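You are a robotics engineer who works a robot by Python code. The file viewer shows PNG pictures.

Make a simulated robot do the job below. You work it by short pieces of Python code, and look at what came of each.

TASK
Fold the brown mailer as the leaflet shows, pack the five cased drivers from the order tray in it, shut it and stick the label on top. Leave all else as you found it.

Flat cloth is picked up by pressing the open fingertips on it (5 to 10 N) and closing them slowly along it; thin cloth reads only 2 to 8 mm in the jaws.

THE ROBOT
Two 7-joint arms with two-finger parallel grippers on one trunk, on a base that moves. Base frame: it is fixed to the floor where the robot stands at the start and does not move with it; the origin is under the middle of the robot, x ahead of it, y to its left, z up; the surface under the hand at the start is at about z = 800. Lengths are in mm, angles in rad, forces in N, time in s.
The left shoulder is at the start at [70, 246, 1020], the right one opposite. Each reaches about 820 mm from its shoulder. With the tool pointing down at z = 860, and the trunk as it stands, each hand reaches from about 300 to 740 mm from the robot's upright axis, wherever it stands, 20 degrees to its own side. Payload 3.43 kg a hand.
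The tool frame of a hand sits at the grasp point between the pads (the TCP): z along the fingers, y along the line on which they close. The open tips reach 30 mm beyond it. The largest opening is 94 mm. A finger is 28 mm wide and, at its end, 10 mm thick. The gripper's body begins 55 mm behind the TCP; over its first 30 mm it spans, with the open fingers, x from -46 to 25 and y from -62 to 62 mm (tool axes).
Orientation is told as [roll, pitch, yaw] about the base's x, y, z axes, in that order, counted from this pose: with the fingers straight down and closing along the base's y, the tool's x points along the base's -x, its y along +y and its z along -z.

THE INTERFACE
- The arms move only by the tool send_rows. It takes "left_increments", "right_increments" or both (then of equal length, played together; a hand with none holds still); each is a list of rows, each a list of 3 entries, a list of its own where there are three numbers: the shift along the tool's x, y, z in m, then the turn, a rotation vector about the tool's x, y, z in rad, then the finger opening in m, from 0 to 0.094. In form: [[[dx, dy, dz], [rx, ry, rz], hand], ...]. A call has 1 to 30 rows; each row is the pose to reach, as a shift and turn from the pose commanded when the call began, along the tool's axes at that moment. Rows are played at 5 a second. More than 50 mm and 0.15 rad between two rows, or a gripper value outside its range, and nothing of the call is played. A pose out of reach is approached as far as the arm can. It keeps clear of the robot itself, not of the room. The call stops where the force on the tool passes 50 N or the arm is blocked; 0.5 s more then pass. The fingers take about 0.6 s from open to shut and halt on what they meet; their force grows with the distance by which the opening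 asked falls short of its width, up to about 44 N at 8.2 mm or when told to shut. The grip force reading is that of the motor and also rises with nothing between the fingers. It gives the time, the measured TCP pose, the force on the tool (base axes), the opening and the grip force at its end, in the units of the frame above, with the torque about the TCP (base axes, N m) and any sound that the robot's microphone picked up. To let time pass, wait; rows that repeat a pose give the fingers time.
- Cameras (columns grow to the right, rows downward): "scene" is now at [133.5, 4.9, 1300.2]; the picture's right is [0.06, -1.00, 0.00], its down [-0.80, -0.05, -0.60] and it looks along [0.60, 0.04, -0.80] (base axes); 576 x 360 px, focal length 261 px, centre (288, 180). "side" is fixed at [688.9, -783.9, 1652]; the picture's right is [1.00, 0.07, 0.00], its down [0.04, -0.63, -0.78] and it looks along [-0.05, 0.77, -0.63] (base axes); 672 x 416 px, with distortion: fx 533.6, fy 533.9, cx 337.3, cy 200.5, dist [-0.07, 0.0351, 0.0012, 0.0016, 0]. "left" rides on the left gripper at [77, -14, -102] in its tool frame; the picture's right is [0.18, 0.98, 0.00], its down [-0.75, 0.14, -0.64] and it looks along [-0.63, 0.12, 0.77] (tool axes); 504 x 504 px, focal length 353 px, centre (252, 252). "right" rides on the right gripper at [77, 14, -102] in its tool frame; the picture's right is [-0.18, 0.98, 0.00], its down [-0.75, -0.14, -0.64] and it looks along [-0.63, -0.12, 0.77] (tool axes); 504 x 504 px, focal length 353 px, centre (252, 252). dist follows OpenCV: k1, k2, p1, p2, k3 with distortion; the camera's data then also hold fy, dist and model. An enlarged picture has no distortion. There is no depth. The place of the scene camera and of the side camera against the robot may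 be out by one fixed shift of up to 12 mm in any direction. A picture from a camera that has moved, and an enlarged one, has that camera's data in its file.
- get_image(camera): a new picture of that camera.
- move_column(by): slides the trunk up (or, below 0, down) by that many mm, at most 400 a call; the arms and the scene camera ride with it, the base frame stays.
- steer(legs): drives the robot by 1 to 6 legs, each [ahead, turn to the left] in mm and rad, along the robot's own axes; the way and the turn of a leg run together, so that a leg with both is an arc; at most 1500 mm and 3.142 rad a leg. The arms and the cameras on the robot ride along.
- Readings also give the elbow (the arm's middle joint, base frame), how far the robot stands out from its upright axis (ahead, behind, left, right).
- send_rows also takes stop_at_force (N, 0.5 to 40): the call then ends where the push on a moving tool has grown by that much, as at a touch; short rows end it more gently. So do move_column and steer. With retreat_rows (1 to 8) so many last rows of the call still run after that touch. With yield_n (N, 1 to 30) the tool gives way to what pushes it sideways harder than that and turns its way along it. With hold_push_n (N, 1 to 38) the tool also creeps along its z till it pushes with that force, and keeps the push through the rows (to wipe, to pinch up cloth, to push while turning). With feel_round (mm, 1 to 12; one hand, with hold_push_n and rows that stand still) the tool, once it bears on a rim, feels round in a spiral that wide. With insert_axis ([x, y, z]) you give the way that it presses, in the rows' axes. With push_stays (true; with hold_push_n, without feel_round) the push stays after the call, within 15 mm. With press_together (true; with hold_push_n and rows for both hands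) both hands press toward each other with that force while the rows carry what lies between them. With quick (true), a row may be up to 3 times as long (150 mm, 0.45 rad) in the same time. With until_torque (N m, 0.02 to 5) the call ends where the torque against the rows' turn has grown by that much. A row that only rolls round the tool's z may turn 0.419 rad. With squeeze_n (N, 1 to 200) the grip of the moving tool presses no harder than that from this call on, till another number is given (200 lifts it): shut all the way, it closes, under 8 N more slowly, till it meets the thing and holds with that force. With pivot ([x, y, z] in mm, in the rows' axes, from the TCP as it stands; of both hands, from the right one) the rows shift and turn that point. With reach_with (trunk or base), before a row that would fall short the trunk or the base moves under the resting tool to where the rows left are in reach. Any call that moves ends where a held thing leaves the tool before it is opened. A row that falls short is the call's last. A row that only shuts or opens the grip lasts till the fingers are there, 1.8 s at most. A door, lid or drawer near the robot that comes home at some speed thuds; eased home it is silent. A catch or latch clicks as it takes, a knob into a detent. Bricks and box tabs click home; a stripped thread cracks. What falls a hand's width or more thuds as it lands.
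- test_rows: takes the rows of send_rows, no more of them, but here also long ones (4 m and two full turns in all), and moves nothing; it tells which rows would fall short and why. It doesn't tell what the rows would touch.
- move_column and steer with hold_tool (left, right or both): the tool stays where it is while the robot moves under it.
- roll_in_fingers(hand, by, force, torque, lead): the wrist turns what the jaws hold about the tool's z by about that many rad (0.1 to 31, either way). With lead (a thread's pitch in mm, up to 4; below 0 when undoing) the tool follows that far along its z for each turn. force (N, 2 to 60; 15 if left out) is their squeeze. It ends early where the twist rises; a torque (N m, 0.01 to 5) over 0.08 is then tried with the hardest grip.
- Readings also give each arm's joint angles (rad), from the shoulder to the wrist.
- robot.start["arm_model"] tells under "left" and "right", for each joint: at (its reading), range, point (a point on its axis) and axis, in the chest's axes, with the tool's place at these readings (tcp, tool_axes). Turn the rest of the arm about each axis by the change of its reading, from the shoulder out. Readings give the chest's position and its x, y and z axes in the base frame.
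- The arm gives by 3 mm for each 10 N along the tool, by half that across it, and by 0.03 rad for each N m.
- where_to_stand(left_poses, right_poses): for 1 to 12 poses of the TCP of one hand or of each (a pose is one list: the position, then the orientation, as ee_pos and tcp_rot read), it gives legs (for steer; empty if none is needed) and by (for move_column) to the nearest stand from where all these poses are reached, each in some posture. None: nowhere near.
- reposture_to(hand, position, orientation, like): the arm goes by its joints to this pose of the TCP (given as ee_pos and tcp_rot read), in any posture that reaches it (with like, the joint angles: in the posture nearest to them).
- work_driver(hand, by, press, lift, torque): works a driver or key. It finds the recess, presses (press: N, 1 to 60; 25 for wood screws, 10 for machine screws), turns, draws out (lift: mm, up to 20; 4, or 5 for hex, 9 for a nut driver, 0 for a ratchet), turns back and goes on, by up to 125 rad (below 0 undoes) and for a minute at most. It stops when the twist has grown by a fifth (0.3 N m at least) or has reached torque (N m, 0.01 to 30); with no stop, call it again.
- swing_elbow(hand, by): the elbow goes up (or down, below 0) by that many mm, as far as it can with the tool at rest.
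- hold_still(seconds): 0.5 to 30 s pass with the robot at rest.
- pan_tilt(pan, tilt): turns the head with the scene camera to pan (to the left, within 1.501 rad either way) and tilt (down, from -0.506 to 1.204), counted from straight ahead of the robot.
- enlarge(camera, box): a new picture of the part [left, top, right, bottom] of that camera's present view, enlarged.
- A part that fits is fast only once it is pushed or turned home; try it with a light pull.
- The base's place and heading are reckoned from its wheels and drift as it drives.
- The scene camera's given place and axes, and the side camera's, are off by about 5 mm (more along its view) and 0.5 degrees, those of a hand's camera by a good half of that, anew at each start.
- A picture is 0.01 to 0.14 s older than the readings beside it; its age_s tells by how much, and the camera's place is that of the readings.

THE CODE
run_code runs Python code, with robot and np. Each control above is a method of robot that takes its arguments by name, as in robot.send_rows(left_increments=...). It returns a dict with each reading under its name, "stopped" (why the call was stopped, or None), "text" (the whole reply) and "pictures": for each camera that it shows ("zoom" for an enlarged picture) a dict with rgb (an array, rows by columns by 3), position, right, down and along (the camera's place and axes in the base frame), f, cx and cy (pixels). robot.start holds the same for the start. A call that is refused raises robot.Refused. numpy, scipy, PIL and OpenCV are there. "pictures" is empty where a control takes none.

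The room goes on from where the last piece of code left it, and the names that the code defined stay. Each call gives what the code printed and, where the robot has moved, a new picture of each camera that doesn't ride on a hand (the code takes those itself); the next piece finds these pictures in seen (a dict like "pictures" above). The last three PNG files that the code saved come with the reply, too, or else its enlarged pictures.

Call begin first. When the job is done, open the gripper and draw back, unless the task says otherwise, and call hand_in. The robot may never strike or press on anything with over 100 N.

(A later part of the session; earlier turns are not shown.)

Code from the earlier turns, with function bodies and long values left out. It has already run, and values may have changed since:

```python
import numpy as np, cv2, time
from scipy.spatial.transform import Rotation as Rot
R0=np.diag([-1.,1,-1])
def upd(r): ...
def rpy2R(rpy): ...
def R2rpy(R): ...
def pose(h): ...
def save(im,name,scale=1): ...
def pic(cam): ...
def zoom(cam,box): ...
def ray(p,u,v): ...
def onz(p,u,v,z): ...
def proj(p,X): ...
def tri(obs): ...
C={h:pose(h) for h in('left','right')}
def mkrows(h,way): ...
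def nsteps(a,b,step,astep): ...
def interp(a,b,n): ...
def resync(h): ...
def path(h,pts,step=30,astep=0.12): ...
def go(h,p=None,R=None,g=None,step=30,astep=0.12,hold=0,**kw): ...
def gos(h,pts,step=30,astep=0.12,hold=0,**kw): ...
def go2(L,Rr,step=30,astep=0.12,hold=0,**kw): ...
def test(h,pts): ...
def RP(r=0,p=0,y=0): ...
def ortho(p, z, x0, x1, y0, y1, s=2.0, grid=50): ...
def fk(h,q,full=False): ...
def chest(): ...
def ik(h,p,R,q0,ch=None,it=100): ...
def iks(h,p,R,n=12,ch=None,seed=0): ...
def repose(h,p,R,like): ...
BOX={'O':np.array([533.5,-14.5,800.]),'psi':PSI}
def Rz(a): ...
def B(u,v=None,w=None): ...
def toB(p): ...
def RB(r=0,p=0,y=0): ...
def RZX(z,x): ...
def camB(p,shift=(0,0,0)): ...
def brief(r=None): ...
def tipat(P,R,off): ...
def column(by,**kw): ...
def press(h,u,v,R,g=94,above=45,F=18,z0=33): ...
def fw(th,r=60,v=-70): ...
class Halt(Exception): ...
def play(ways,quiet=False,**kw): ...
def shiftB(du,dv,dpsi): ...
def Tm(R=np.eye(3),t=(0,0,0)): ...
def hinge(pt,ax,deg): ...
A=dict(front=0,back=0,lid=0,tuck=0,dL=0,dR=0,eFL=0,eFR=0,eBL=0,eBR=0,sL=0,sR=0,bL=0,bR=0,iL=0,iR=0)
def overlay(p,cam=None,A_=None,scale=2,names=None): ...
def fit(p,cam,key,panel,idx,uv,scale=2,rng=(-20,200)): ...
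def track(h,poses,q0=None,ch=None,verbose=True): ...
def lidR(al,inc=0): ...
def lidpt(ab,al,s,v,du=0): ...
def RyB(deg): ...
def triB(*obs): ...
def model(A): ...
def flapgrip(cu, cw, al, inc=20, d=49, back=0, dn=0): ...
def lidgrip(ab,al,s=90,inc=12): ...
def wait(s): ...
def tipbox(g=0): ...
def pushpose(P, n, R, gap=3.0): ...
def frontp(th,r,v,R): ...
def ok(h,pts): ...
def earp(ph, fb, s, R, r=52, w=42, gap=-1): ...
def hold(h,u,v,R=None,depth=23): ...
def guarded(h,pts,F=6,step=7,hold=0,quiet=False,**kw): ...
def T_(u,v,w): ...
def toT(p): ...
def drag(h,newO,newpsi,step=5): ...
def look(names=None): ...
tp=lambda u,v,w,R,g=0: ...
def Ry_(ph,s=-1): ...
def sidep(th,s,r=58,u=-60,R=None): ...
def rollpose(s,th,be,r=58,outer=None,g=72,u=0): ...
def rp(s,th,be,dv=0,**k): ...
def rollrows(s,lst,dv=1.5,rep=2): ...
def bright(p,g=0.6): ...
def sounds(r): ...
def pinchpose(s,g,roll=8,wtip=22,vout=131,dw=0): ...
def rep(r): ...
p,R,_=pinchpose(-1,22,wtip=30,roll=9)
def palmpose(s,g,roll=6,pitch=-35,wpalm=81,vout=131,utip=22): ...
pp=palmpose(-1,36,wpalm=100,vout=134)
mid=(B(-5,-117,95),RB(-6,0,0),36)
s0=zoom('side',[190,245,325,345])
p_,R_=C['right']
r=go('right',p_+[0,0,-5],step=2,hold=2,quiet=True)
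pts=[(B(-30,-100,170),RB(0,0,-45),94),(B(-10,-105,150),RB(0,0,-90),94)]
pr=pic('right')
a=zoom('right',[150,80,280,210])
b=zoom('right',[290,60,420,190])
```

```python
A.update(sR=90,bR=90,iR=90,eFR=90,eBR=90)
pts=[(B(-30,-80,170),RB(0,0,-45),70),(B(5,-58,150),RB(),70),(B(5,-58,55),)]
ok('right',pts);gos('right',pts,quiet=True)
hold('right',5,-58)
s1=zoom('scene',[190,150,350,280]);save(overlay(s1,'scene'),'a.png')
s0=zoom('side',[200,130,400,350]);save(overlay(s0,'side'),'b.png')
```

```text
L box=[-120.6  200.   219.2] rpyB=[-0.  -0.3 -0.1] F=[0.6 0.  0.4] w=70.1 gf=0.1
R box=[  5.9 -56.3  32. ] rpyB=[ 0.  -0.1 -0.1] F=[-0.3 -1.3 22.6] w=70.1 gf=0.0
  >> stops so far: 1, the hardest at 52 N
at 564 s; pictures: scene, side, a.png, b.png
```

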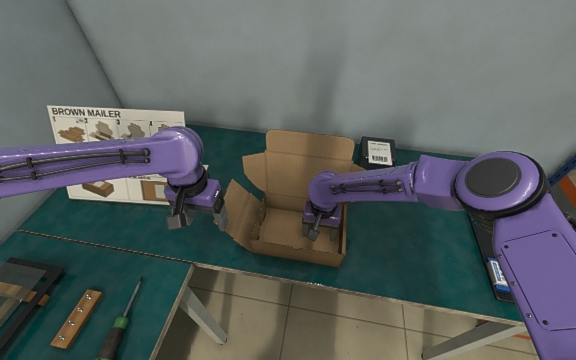

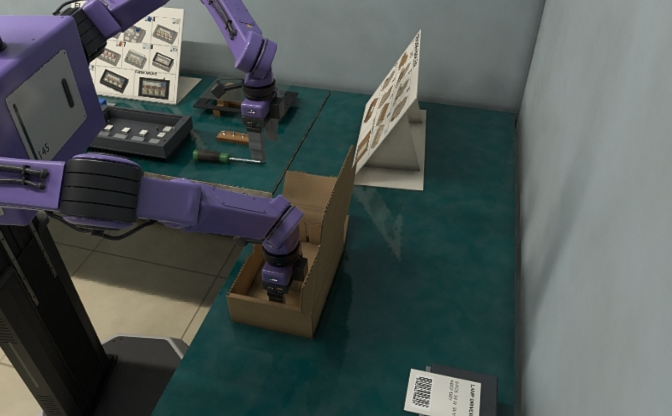

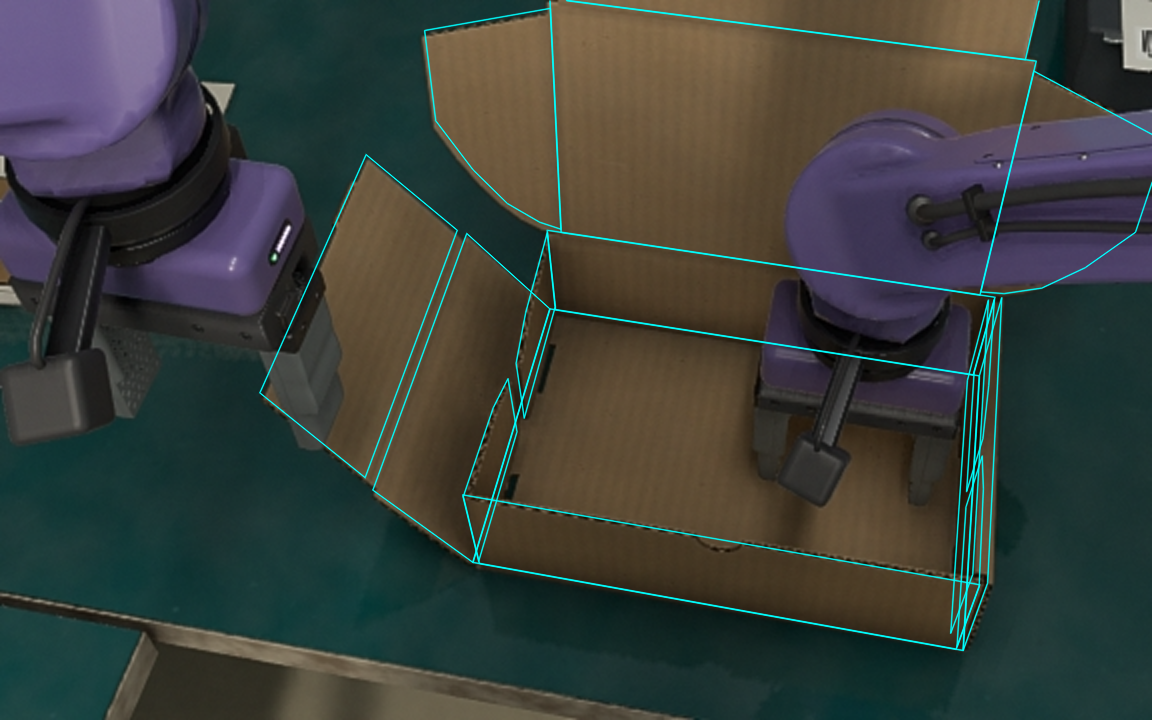

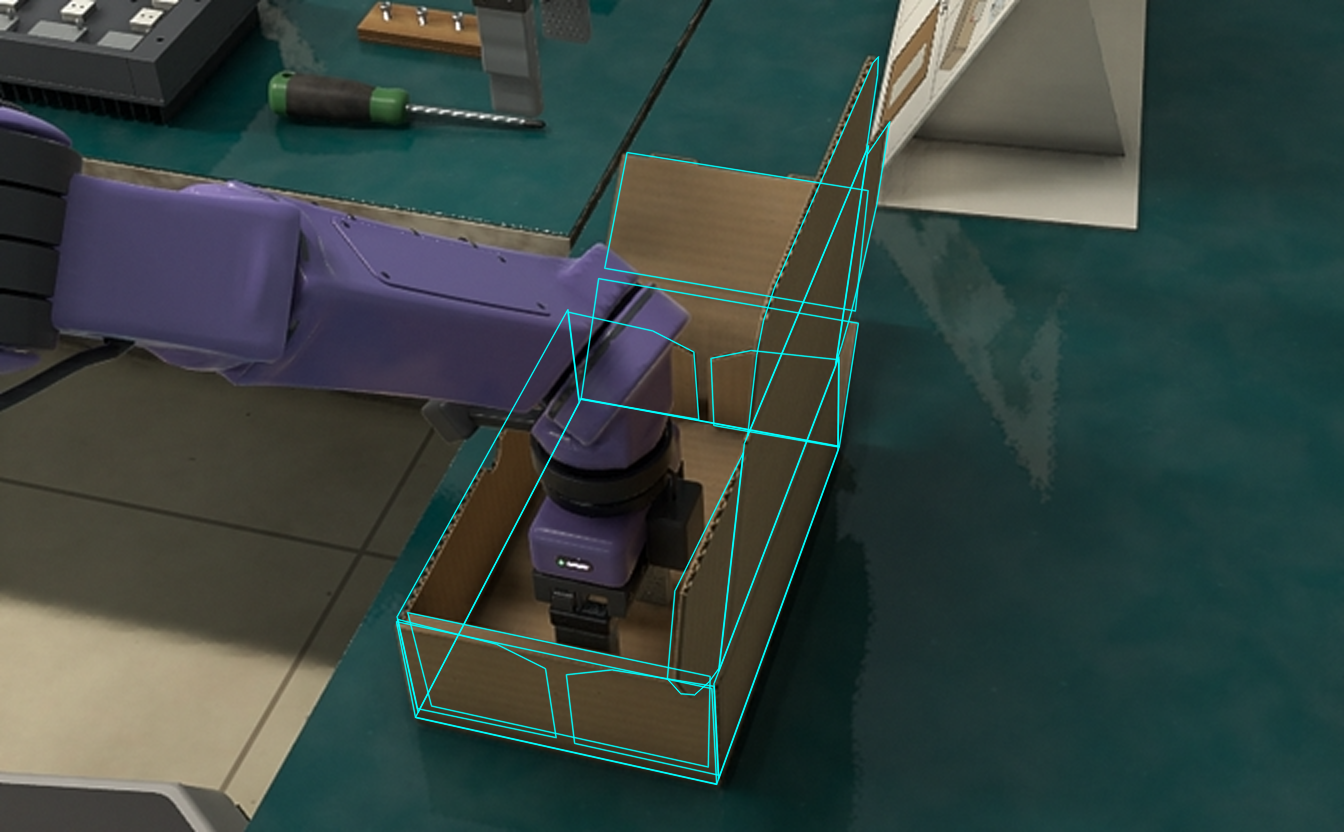

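```python
arc=[rp(1,*x,dv=d) for x,d in zip([(54,0),(60,10),(70,22),(80,28),(90,35),(90,50),(90,65),(90,80),(90,90)],[0,0,0,1,2,3,3,3,3])]
pre=[(B(-60,280,220),RB(),72),(arc[0][0]+Rz(BOX['psi'])@np.array([0,14,40]),RB(),72),(arc[0][0]+Rz(BOX['psi'])@np.array([0,14,0]),RB(),72)]
ok('left',pre+arc)
gos('left',pre,step=15,quiet=True)
guarded('left',arc,F=8,hold=2)
s1=zoom('scene',[190,150,350,280]);save(overlay(s1,'scene',{**A,'sL':90,'bL':45,'iL':45}),'a.png')
save(pic('left'),'c.png',2)
```

```text
L box=[  3.3 103.6 116.9] rpyB=[-0.1 -0.4 -0.1] F=[-1.6  1.6  1.1] w=71.9 gf=0.0
R box=[  6.  -56.2  32. ] rpyB=[ 0.  -0.1 -0.1] F=[-0.9 -1.5 20. ] w=70.1 gf=0.0
  >> stops so far: 1, the hardest at 52 N
at 578 s; pictures: scene, side, a.png, c.png
```

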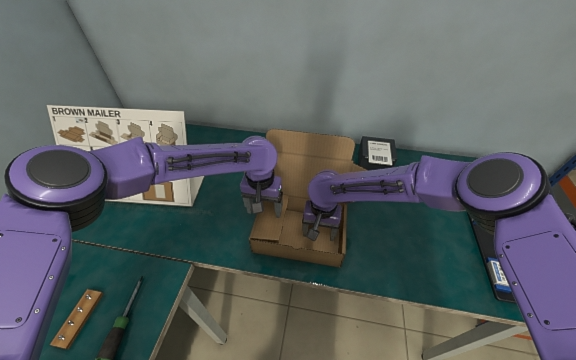

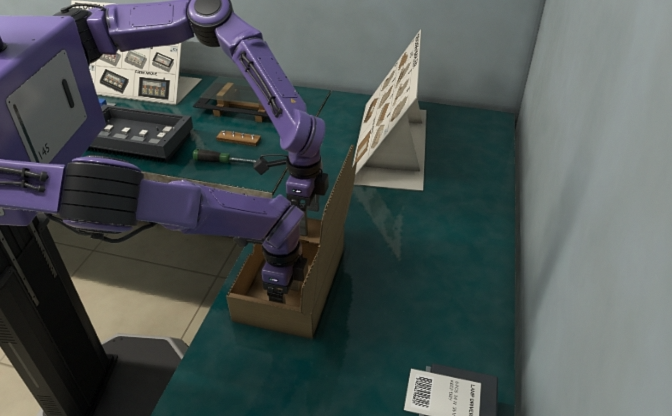

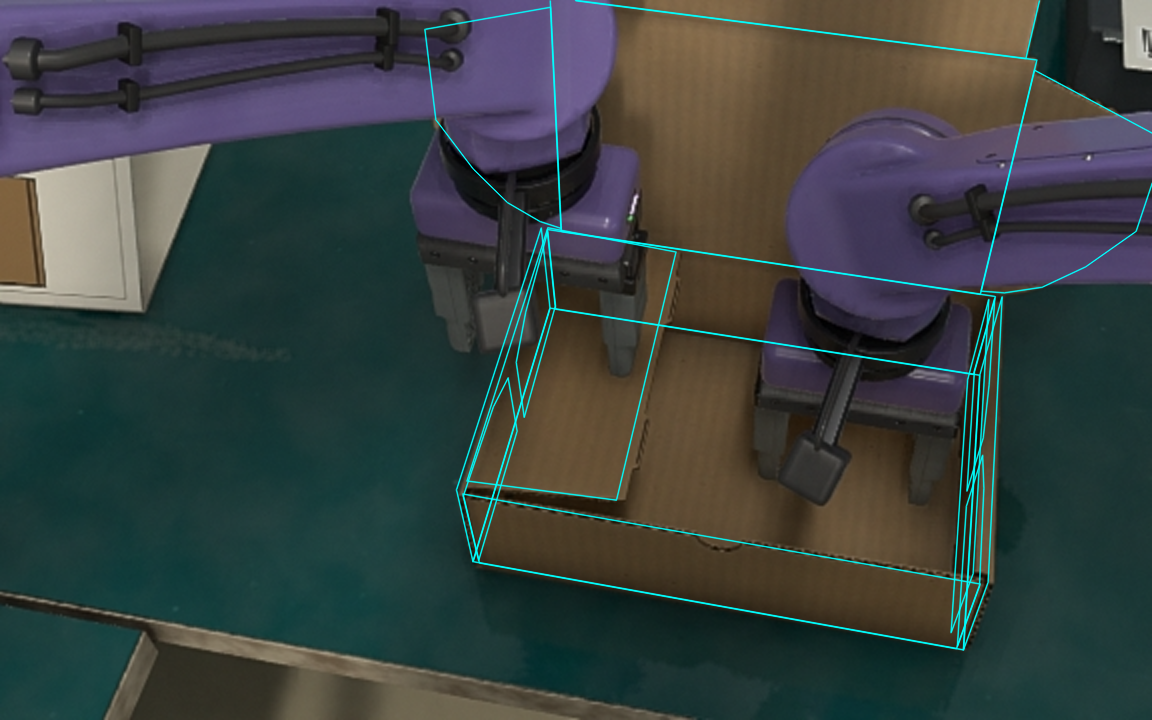

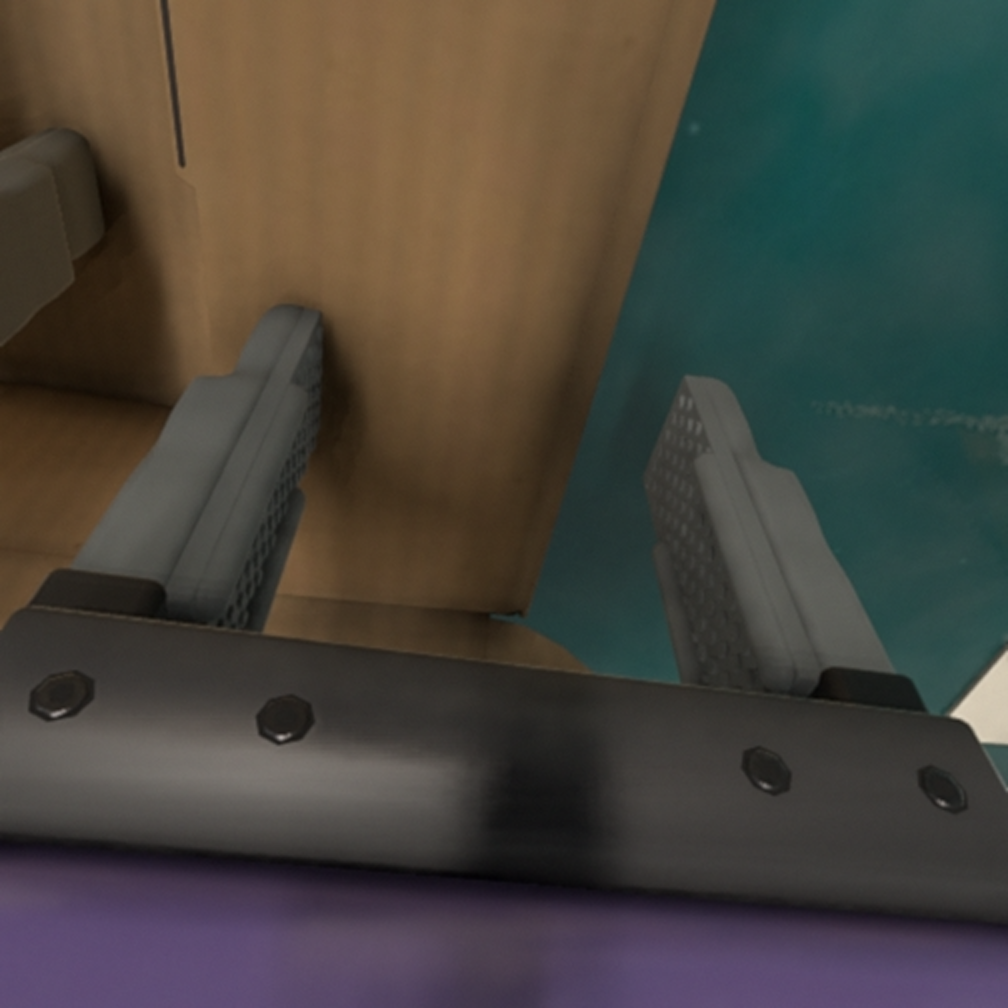

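```python
lst=[(96,141),(102,140),(108,136),(114,134),(120,132.5),(126,132),(132,131.5),(138,131.5),(144,131),(150,131),(155,131),(160,131)]
w=rollrows(1,lst,dv=0.5);prev=72;w2=[]
for p,R,g in w:
    if abs(g-prev)<4: g=prev
    prev=g;w2.append((p,R,g))
print([round(float(x[2]),1) for x in w2])
r=play({'left':w2},stop_at_force=12)
if r['stopped']: raise Halt()
p,R,_=pinchpose(1,30,wtip=30,roll=6)
r=go('left',p,R,step=3,astep=.03,hold=1,quiet=True);rep(r)
p,R,_=pinchpose(1,21,wtip=30,roll=7)
r=go('left',p,R,0,step=1.5,hold=8,squeeze_n=22,quiet=True);rep(r)
save(bright(zoom('left',[150,0,300,150])),'a.png',2)
save(pic('left'),'c.png',2)
```

```text
[72.0, 72.0, 72.0, 72.0, 66.8, 66.8, 66.8, 66.8, 60.3, 60.3, 60.3, 60.3, 53.9, 53.9, 53.9, 53.9, 45.7, 45.7, 41.2, 41.2, 37.1, 37.1, 32.7, 32.7]
L box=[  2.2 114.   51.4] rpyB=[-0.2 -0.3  0.2] F=[-1.7 -1.8  1.5] w=32.9 gf=1.2
R box=[  6.  -56.2  32. ] rpyB=[ 0.  -0.1 -0.1] F=[ 0.1 -0.7 20. ] w=70.1 gf=0.1
  >> stops so far: 1, the hardest at 52 N
33.3 2.6 | 70.1 0.0 [  1.6 114.9  60.1] [  6.  -56.2  32. ] [-0.9, -5.6, -1.7] [-1.2, 1.3, 20.3] [-0.17, 0.06, 0.1] [0.02, 0.07, 0.04] []
18.7 17.6 | 70.1 0.1 [  1.1 121.4  61.7] [  6.  -56.1  32. ] [-1.6, -4.7, 4.2] [0.9, 0.4, 20.4] [-0.94, 0.47, 0.09] [0.04, 0.09, 0.01] []
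at 588 s; pictures: scene, side, a.png, c.png
```

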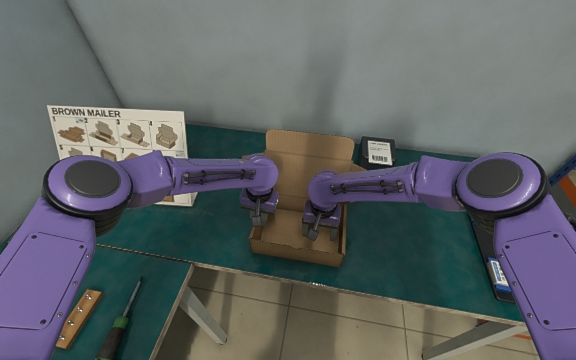

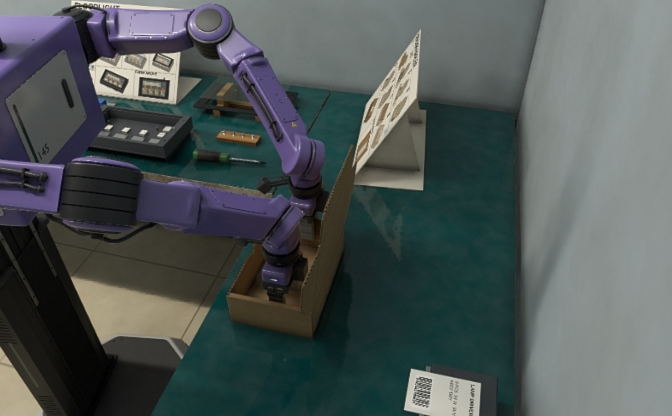

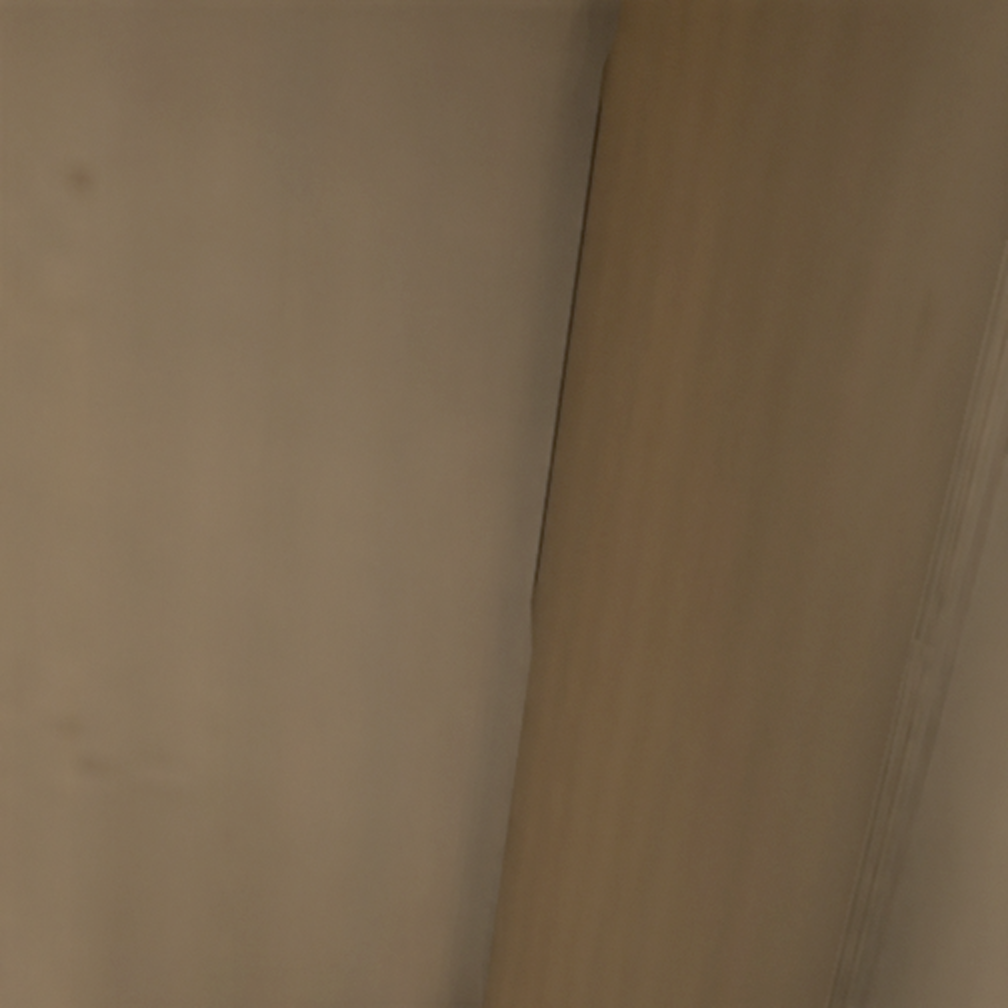

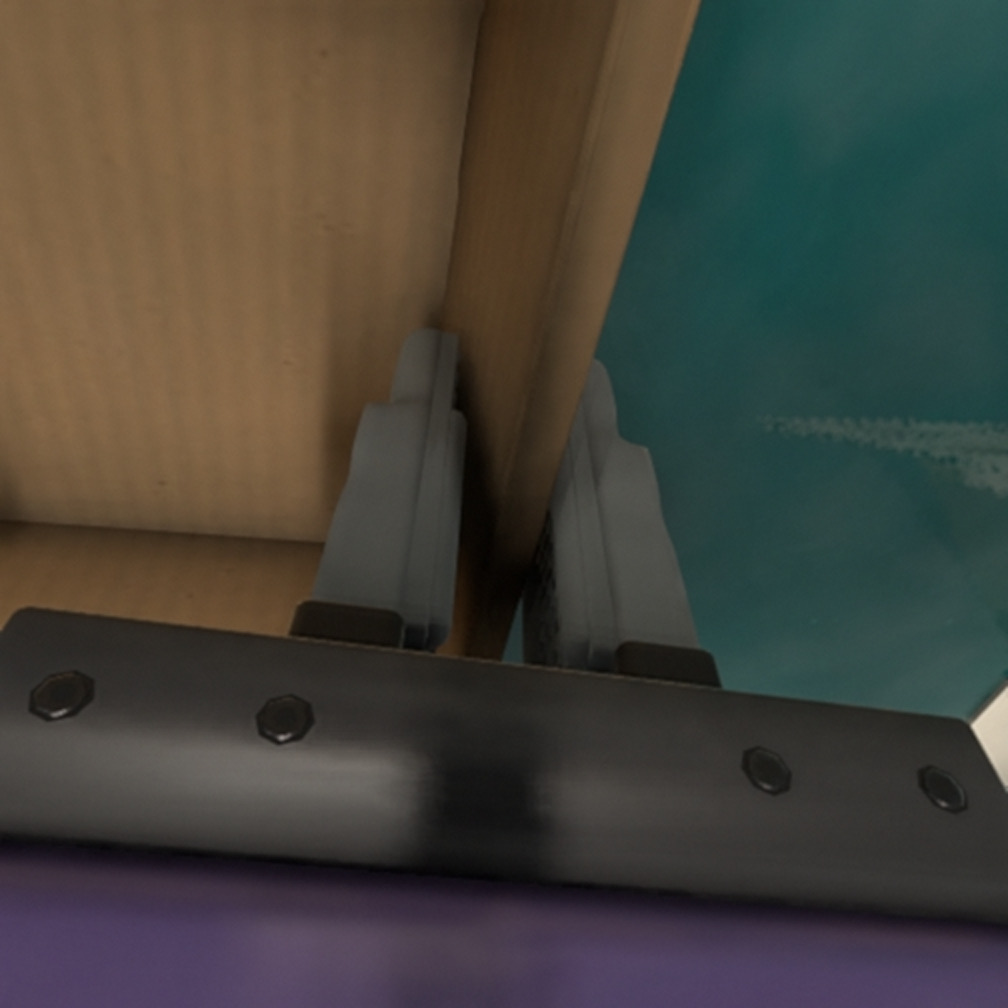

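```python
p,R,_=pinchpose(1,18,wtip=30,roll=8)
r=go('left',p,R,0,step=1.5,hold=8,squeeze_n=34,quiet=True);rep(r)
save(bright(zoom('left',[150,0,300,150])),'a.png',2)
for d in(5,10):
    r=go('left',p+np.array([0,0,-d]),R,0,step=2,hold=2,squeeze_n=20,quiet=True);rep(r)
save(bright(zoom('left',[150,0,300,150])),'b.png',2)
```

```text
14.4 31.9 | 70.1 0.0 [  2.3 122.2  61.5] [  6.  -56.1  32. ] [0.1, -3.3, 2.7] [0.3, 0.7, 21.3] [-1.0, 1.0, 0.0] [0.03, 0.1, 0.01] []
15.0 23.3 | 70.1 0.1 [  2.4 122.2  61.4] [  5.9 -56.2  32.1] [-6.2, -4.1, 13.1] [4.3, 2.2, 18.3] [-0.97, -0.12, 0.19] [-0.01, 0.05, -0.08] []
15.1 23.2 | 70.1 0.1 [  1.2 122.2  61.1] [  5.9 -56.2  32.1] [-7.8, -2.0, 23.0] [6.0, 1.7, 16.2] [-0.89, 0.37, 0.14] [0.03, 0.03, -0.03] []
at 592 s; pictures: scene, side, a.png, b.png
```

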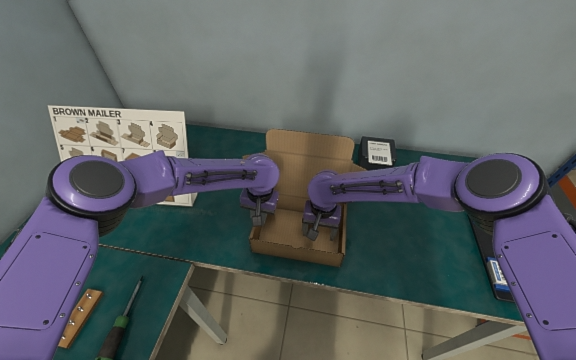

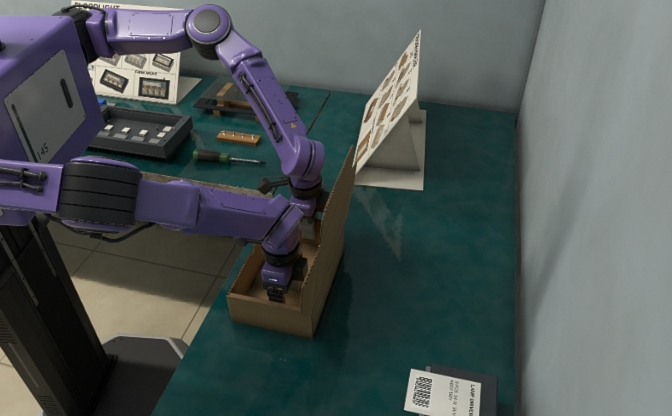

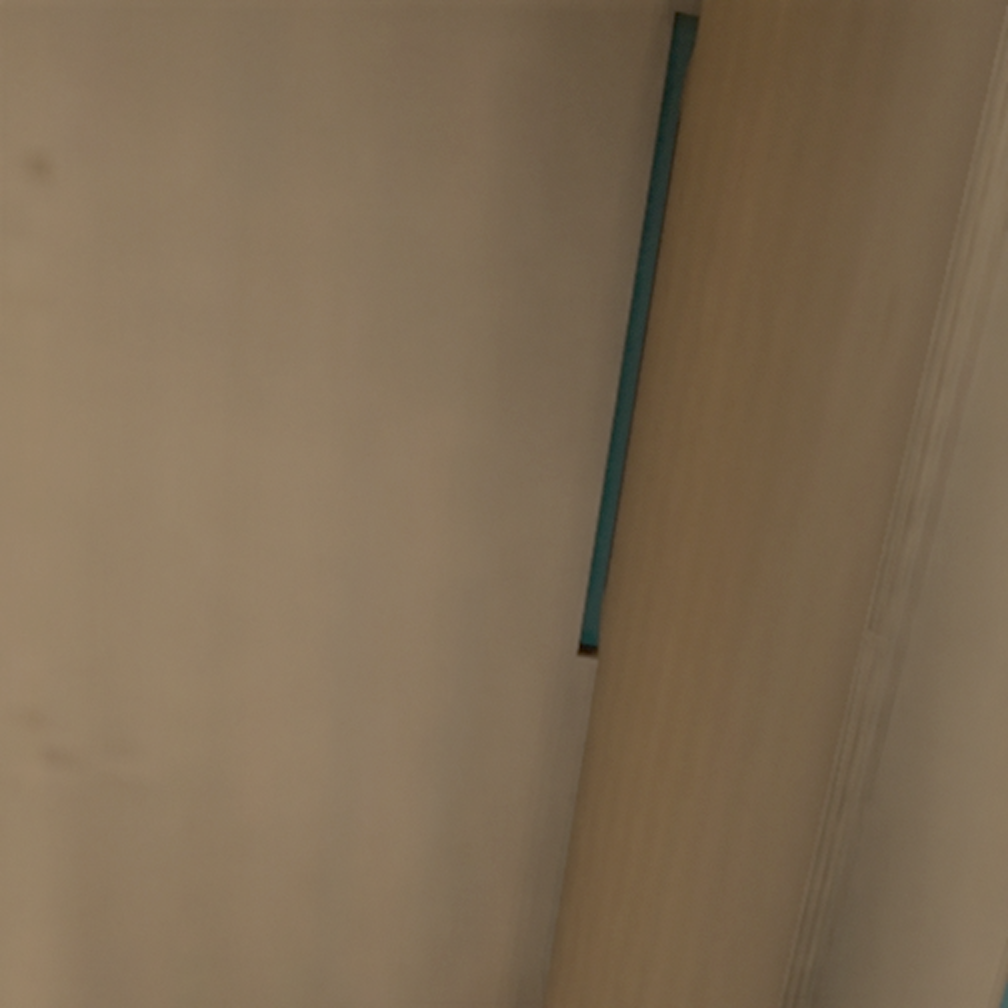

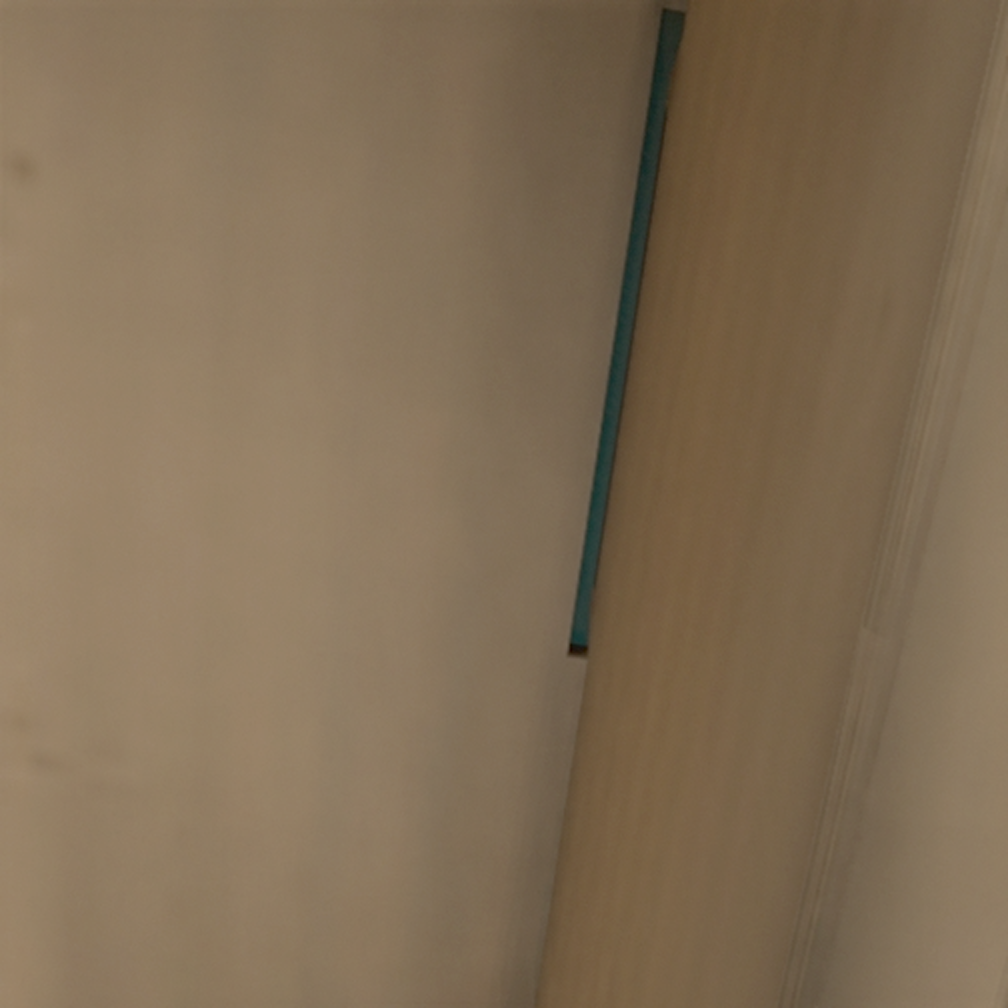

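```python
r=go('left',p+np.array([0,0,-13]),R,0,step=2,hold=6,quiet=True);rep(r)
go('left',p,R,0,step=4,quiet=True)
go('left',g=36,hold=3,squeeze_n=200,quiet=True)
save(bright(zoom('left',[150,0,300,150])),'a.png',2)
pp=palmpose(1,36,wpalm=100,vout=134)
mid=(B(-5,117,95),RB(6,0,0),36)
ok('left',[mid,pp,palmpose(1,36,wpalm=72,vout=132)])
gos('left',[mid,pp],step=8,astep=.08)
r=gos('left',[palmpose(1,36,wpalm=74,vout=132)],step=3,stop_at_force=4)
p_,R_=pose('left');print('palm edge',toB(p_+R_@[25,0,-55]),'tip',toB(p_+R_@[14,0,30]))
save(pic('left'),'c.png',2)
```

```text
15.5 22.8 | 70.1 0.0 [  1.2 122.8  60.8] [  5.8 -56.2  32.1] [-7.8, 0.3, 28.4] [7.0, 0.4, 15.3] [-0.91, 0.3, 0.09] [-0.01, 0.05, -0.03] ['heard: click, click']
L box=[  7.1 120.8  65.9] rpyB=[  7.3 -35.3  -4.2] F=[ 0.2 -0.3  0.1] w=35.8 gf=0.1
R box=[  6.1 -56.   32. ] rpyB=[-0.1 -0.2 -0.2] F=[ 0.4 -0.4 21.1] w=70.1 gf=0.0
  >> stops so far: 1, the hardest at 52 N
L box=[  8.  118.9  49.1] rpyB=[  7.3 -35.   -4.2] F=[-0.5 -0.2  2.2] w=35.8 gf=0.0
R box=[  8.  -55.9  32. ] rpyB=[-0.1 -0.2 -0.1] F=[-1.1  0.3  2. ] w=69.7 gf=0.0
  >> stops so far: 1, the hardest at 52 N
  >> stopped in row 9 (left hand): the force on the tool changed by as much as was asked; the commanded pose now lies on the row's line, as far along as the tool got
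palm edge [-44.1 115.8  79.5] tip [ 13.9 122.3  16.7]
at 602 s; pictures: scene, side, a.png, c.png
```

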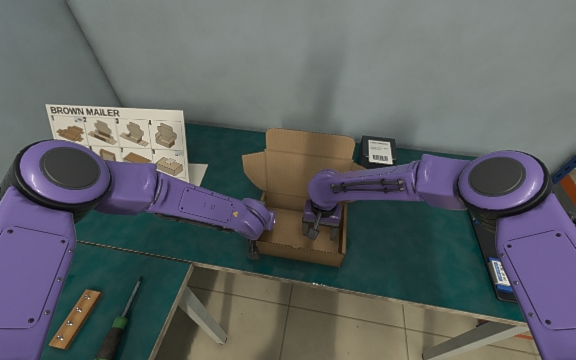

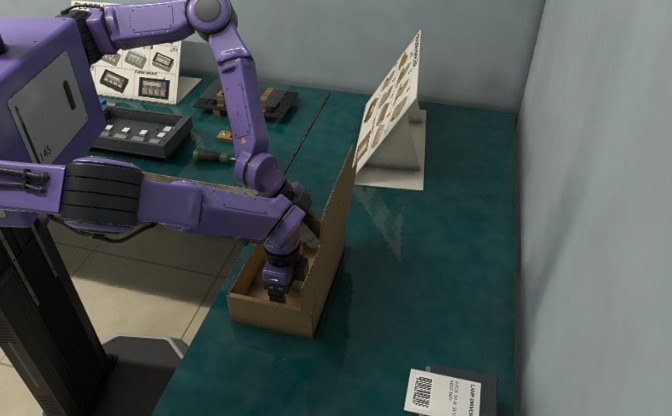

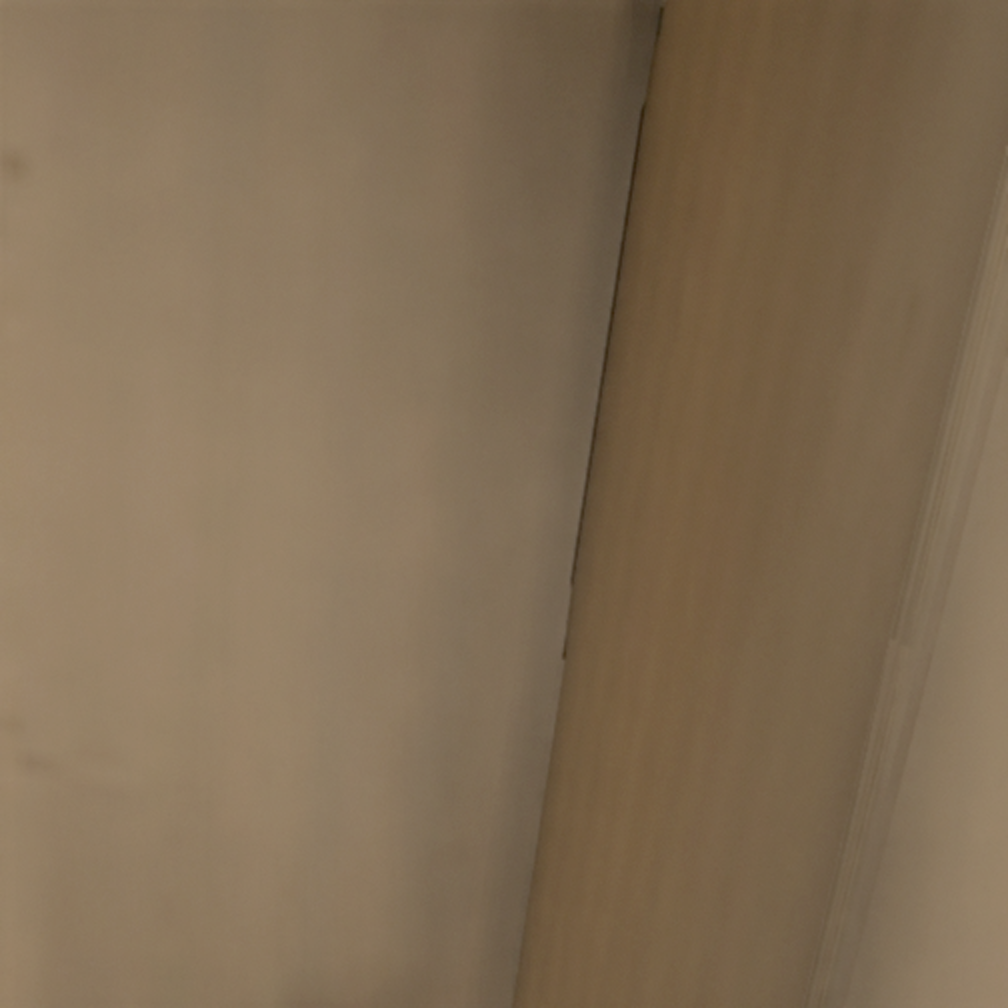

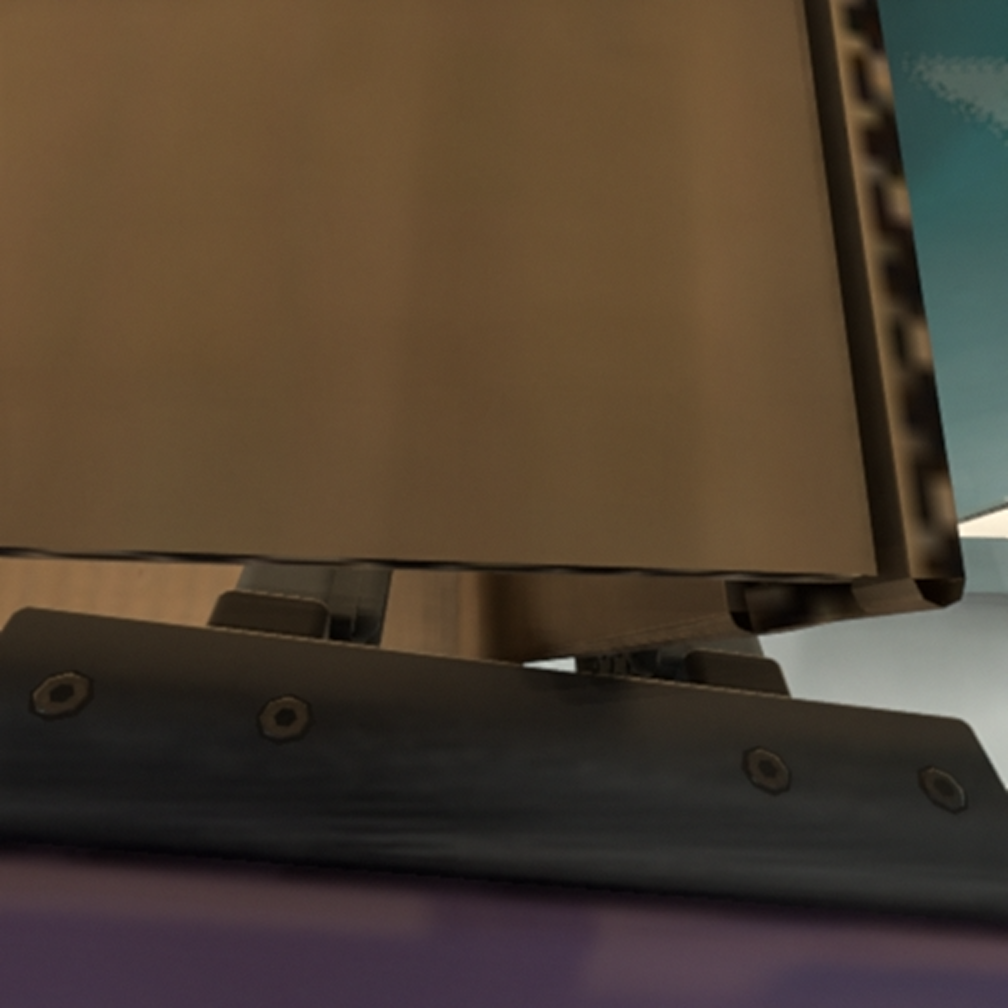

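```python
p_,R_=C['left']
for d in(4,8):
    r=go('left',p_+[0,0,-d],step=2,hold=3,quiet=True);rep(r)
wait(3)
save(pic('left'),'c.png',2)
gos('left',[pp,mid,(B(0,117,150),RB())],step=12,quiet=True)
go('right',B(5,-58,60),step=8,quiet=True)
go('right',B(-10,-62,150),step=15,quiet=True)
go('right',B(-60,-330,220),quiet=True)
go('left',B(-100,220,220),quiet=True)
s0=zoom('side',[250,190,350,270]);save(bright(s0,.8),'a.png',2)
A.update(sL=90,bL=90,iL=90,eFL=90,eBL=90)
s1=zoom('scene',[220,120,400,280]);save(overlay(s1,'scene'),'b.png')
```

```text
35.8 0.2 | 69.8 0.0 [  8.4 118.5  46.6] [  8.3 -55.7  32. ] [-1.7, 0.7, 8.9] [0.7, -0.7, 1.4] [0.09, 0.45, -0.05] [0.03, 0.01, 0.02] []
35.8 0.0 | 69.8 0.0 [  8.  118.2  44. ] [  7.7 -56.   32. ] [-2.2, 2.2, 14.3] [1.6, -1.1, 1.4] [0.12, 0.71, -0.06] [0.02, 0.0, 0.0] []
at 619 s; pictures: scene, side, c.png, a.png, b.png
```

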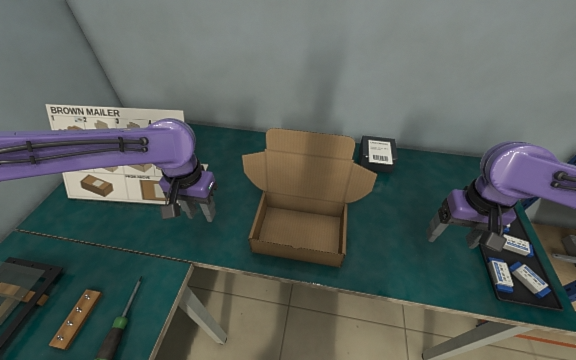

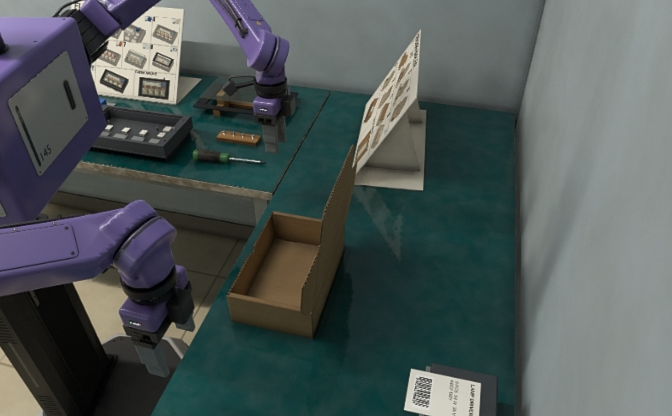

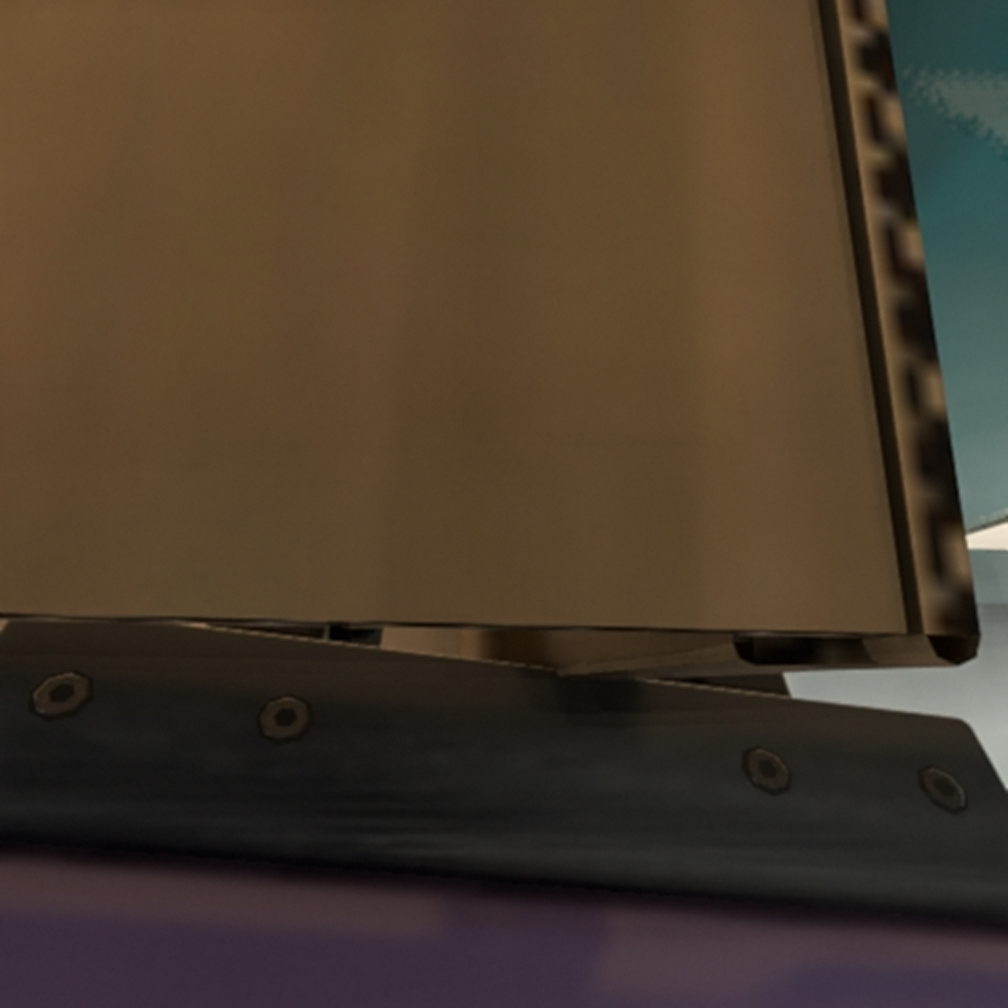

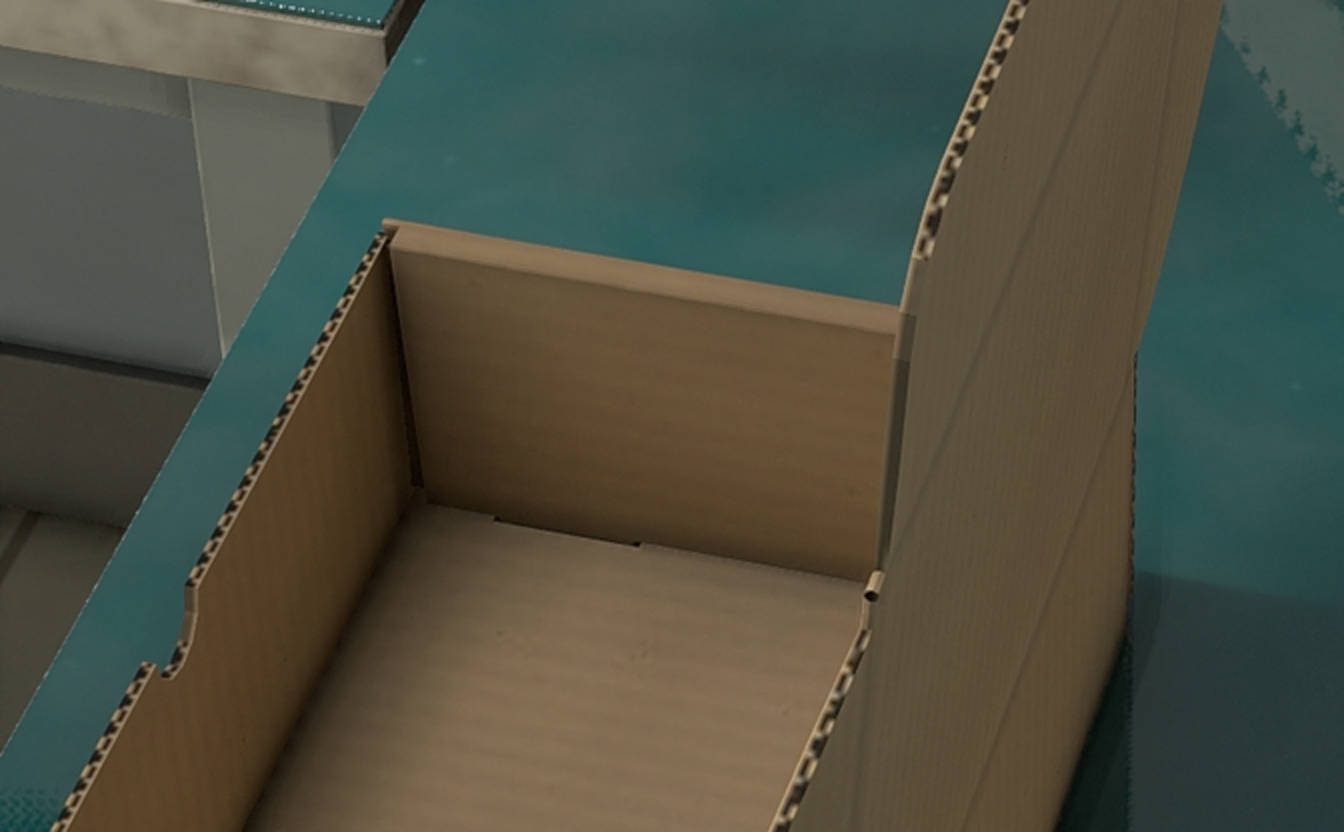

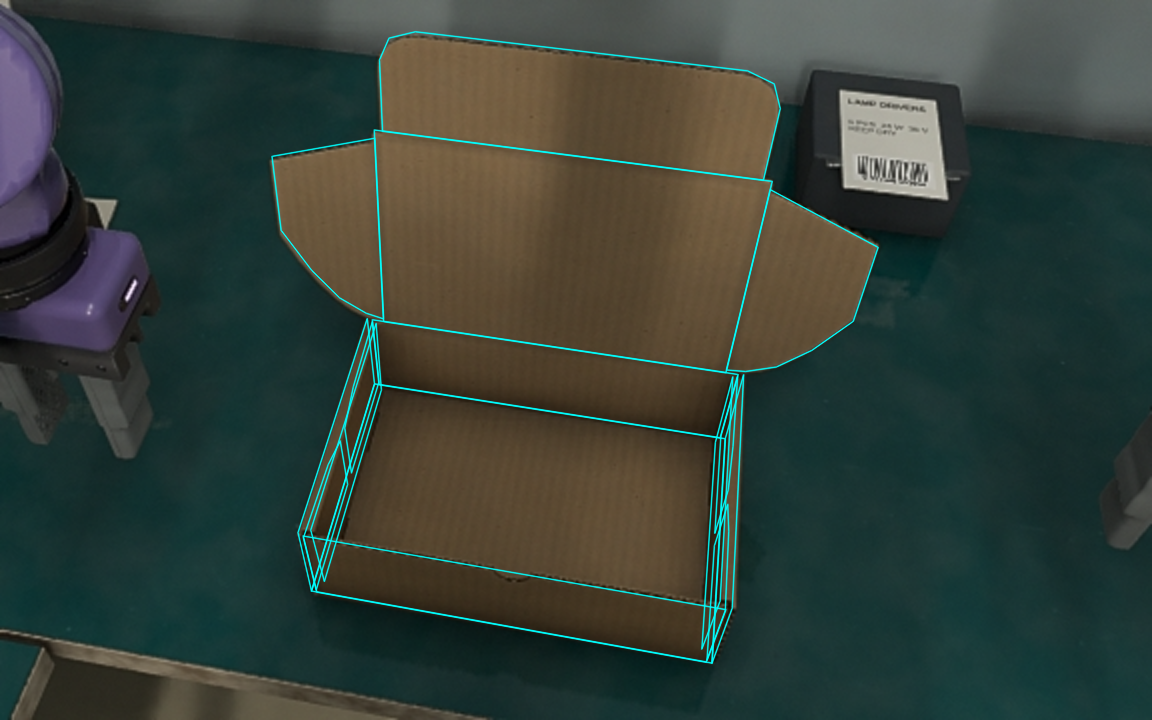

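```python
go('right',[480,-230,1080],RB(),70,quiet=True)
upd(robot.pan_tilt(pan=-0.85,tilt=0.85))
sc=pic('scene');save(sc,'a.png',2)
u,v=proj(sc,[480,-620,810])[0];print(u,v)
zt=zoom('scene',[u-90,v-80,u+90,v+80]);save(zt,'b.png',2)
```

```text
311.7410757671706 169.45314951435134
at 622 s; pictures: scene, side, a.png, b.png
```

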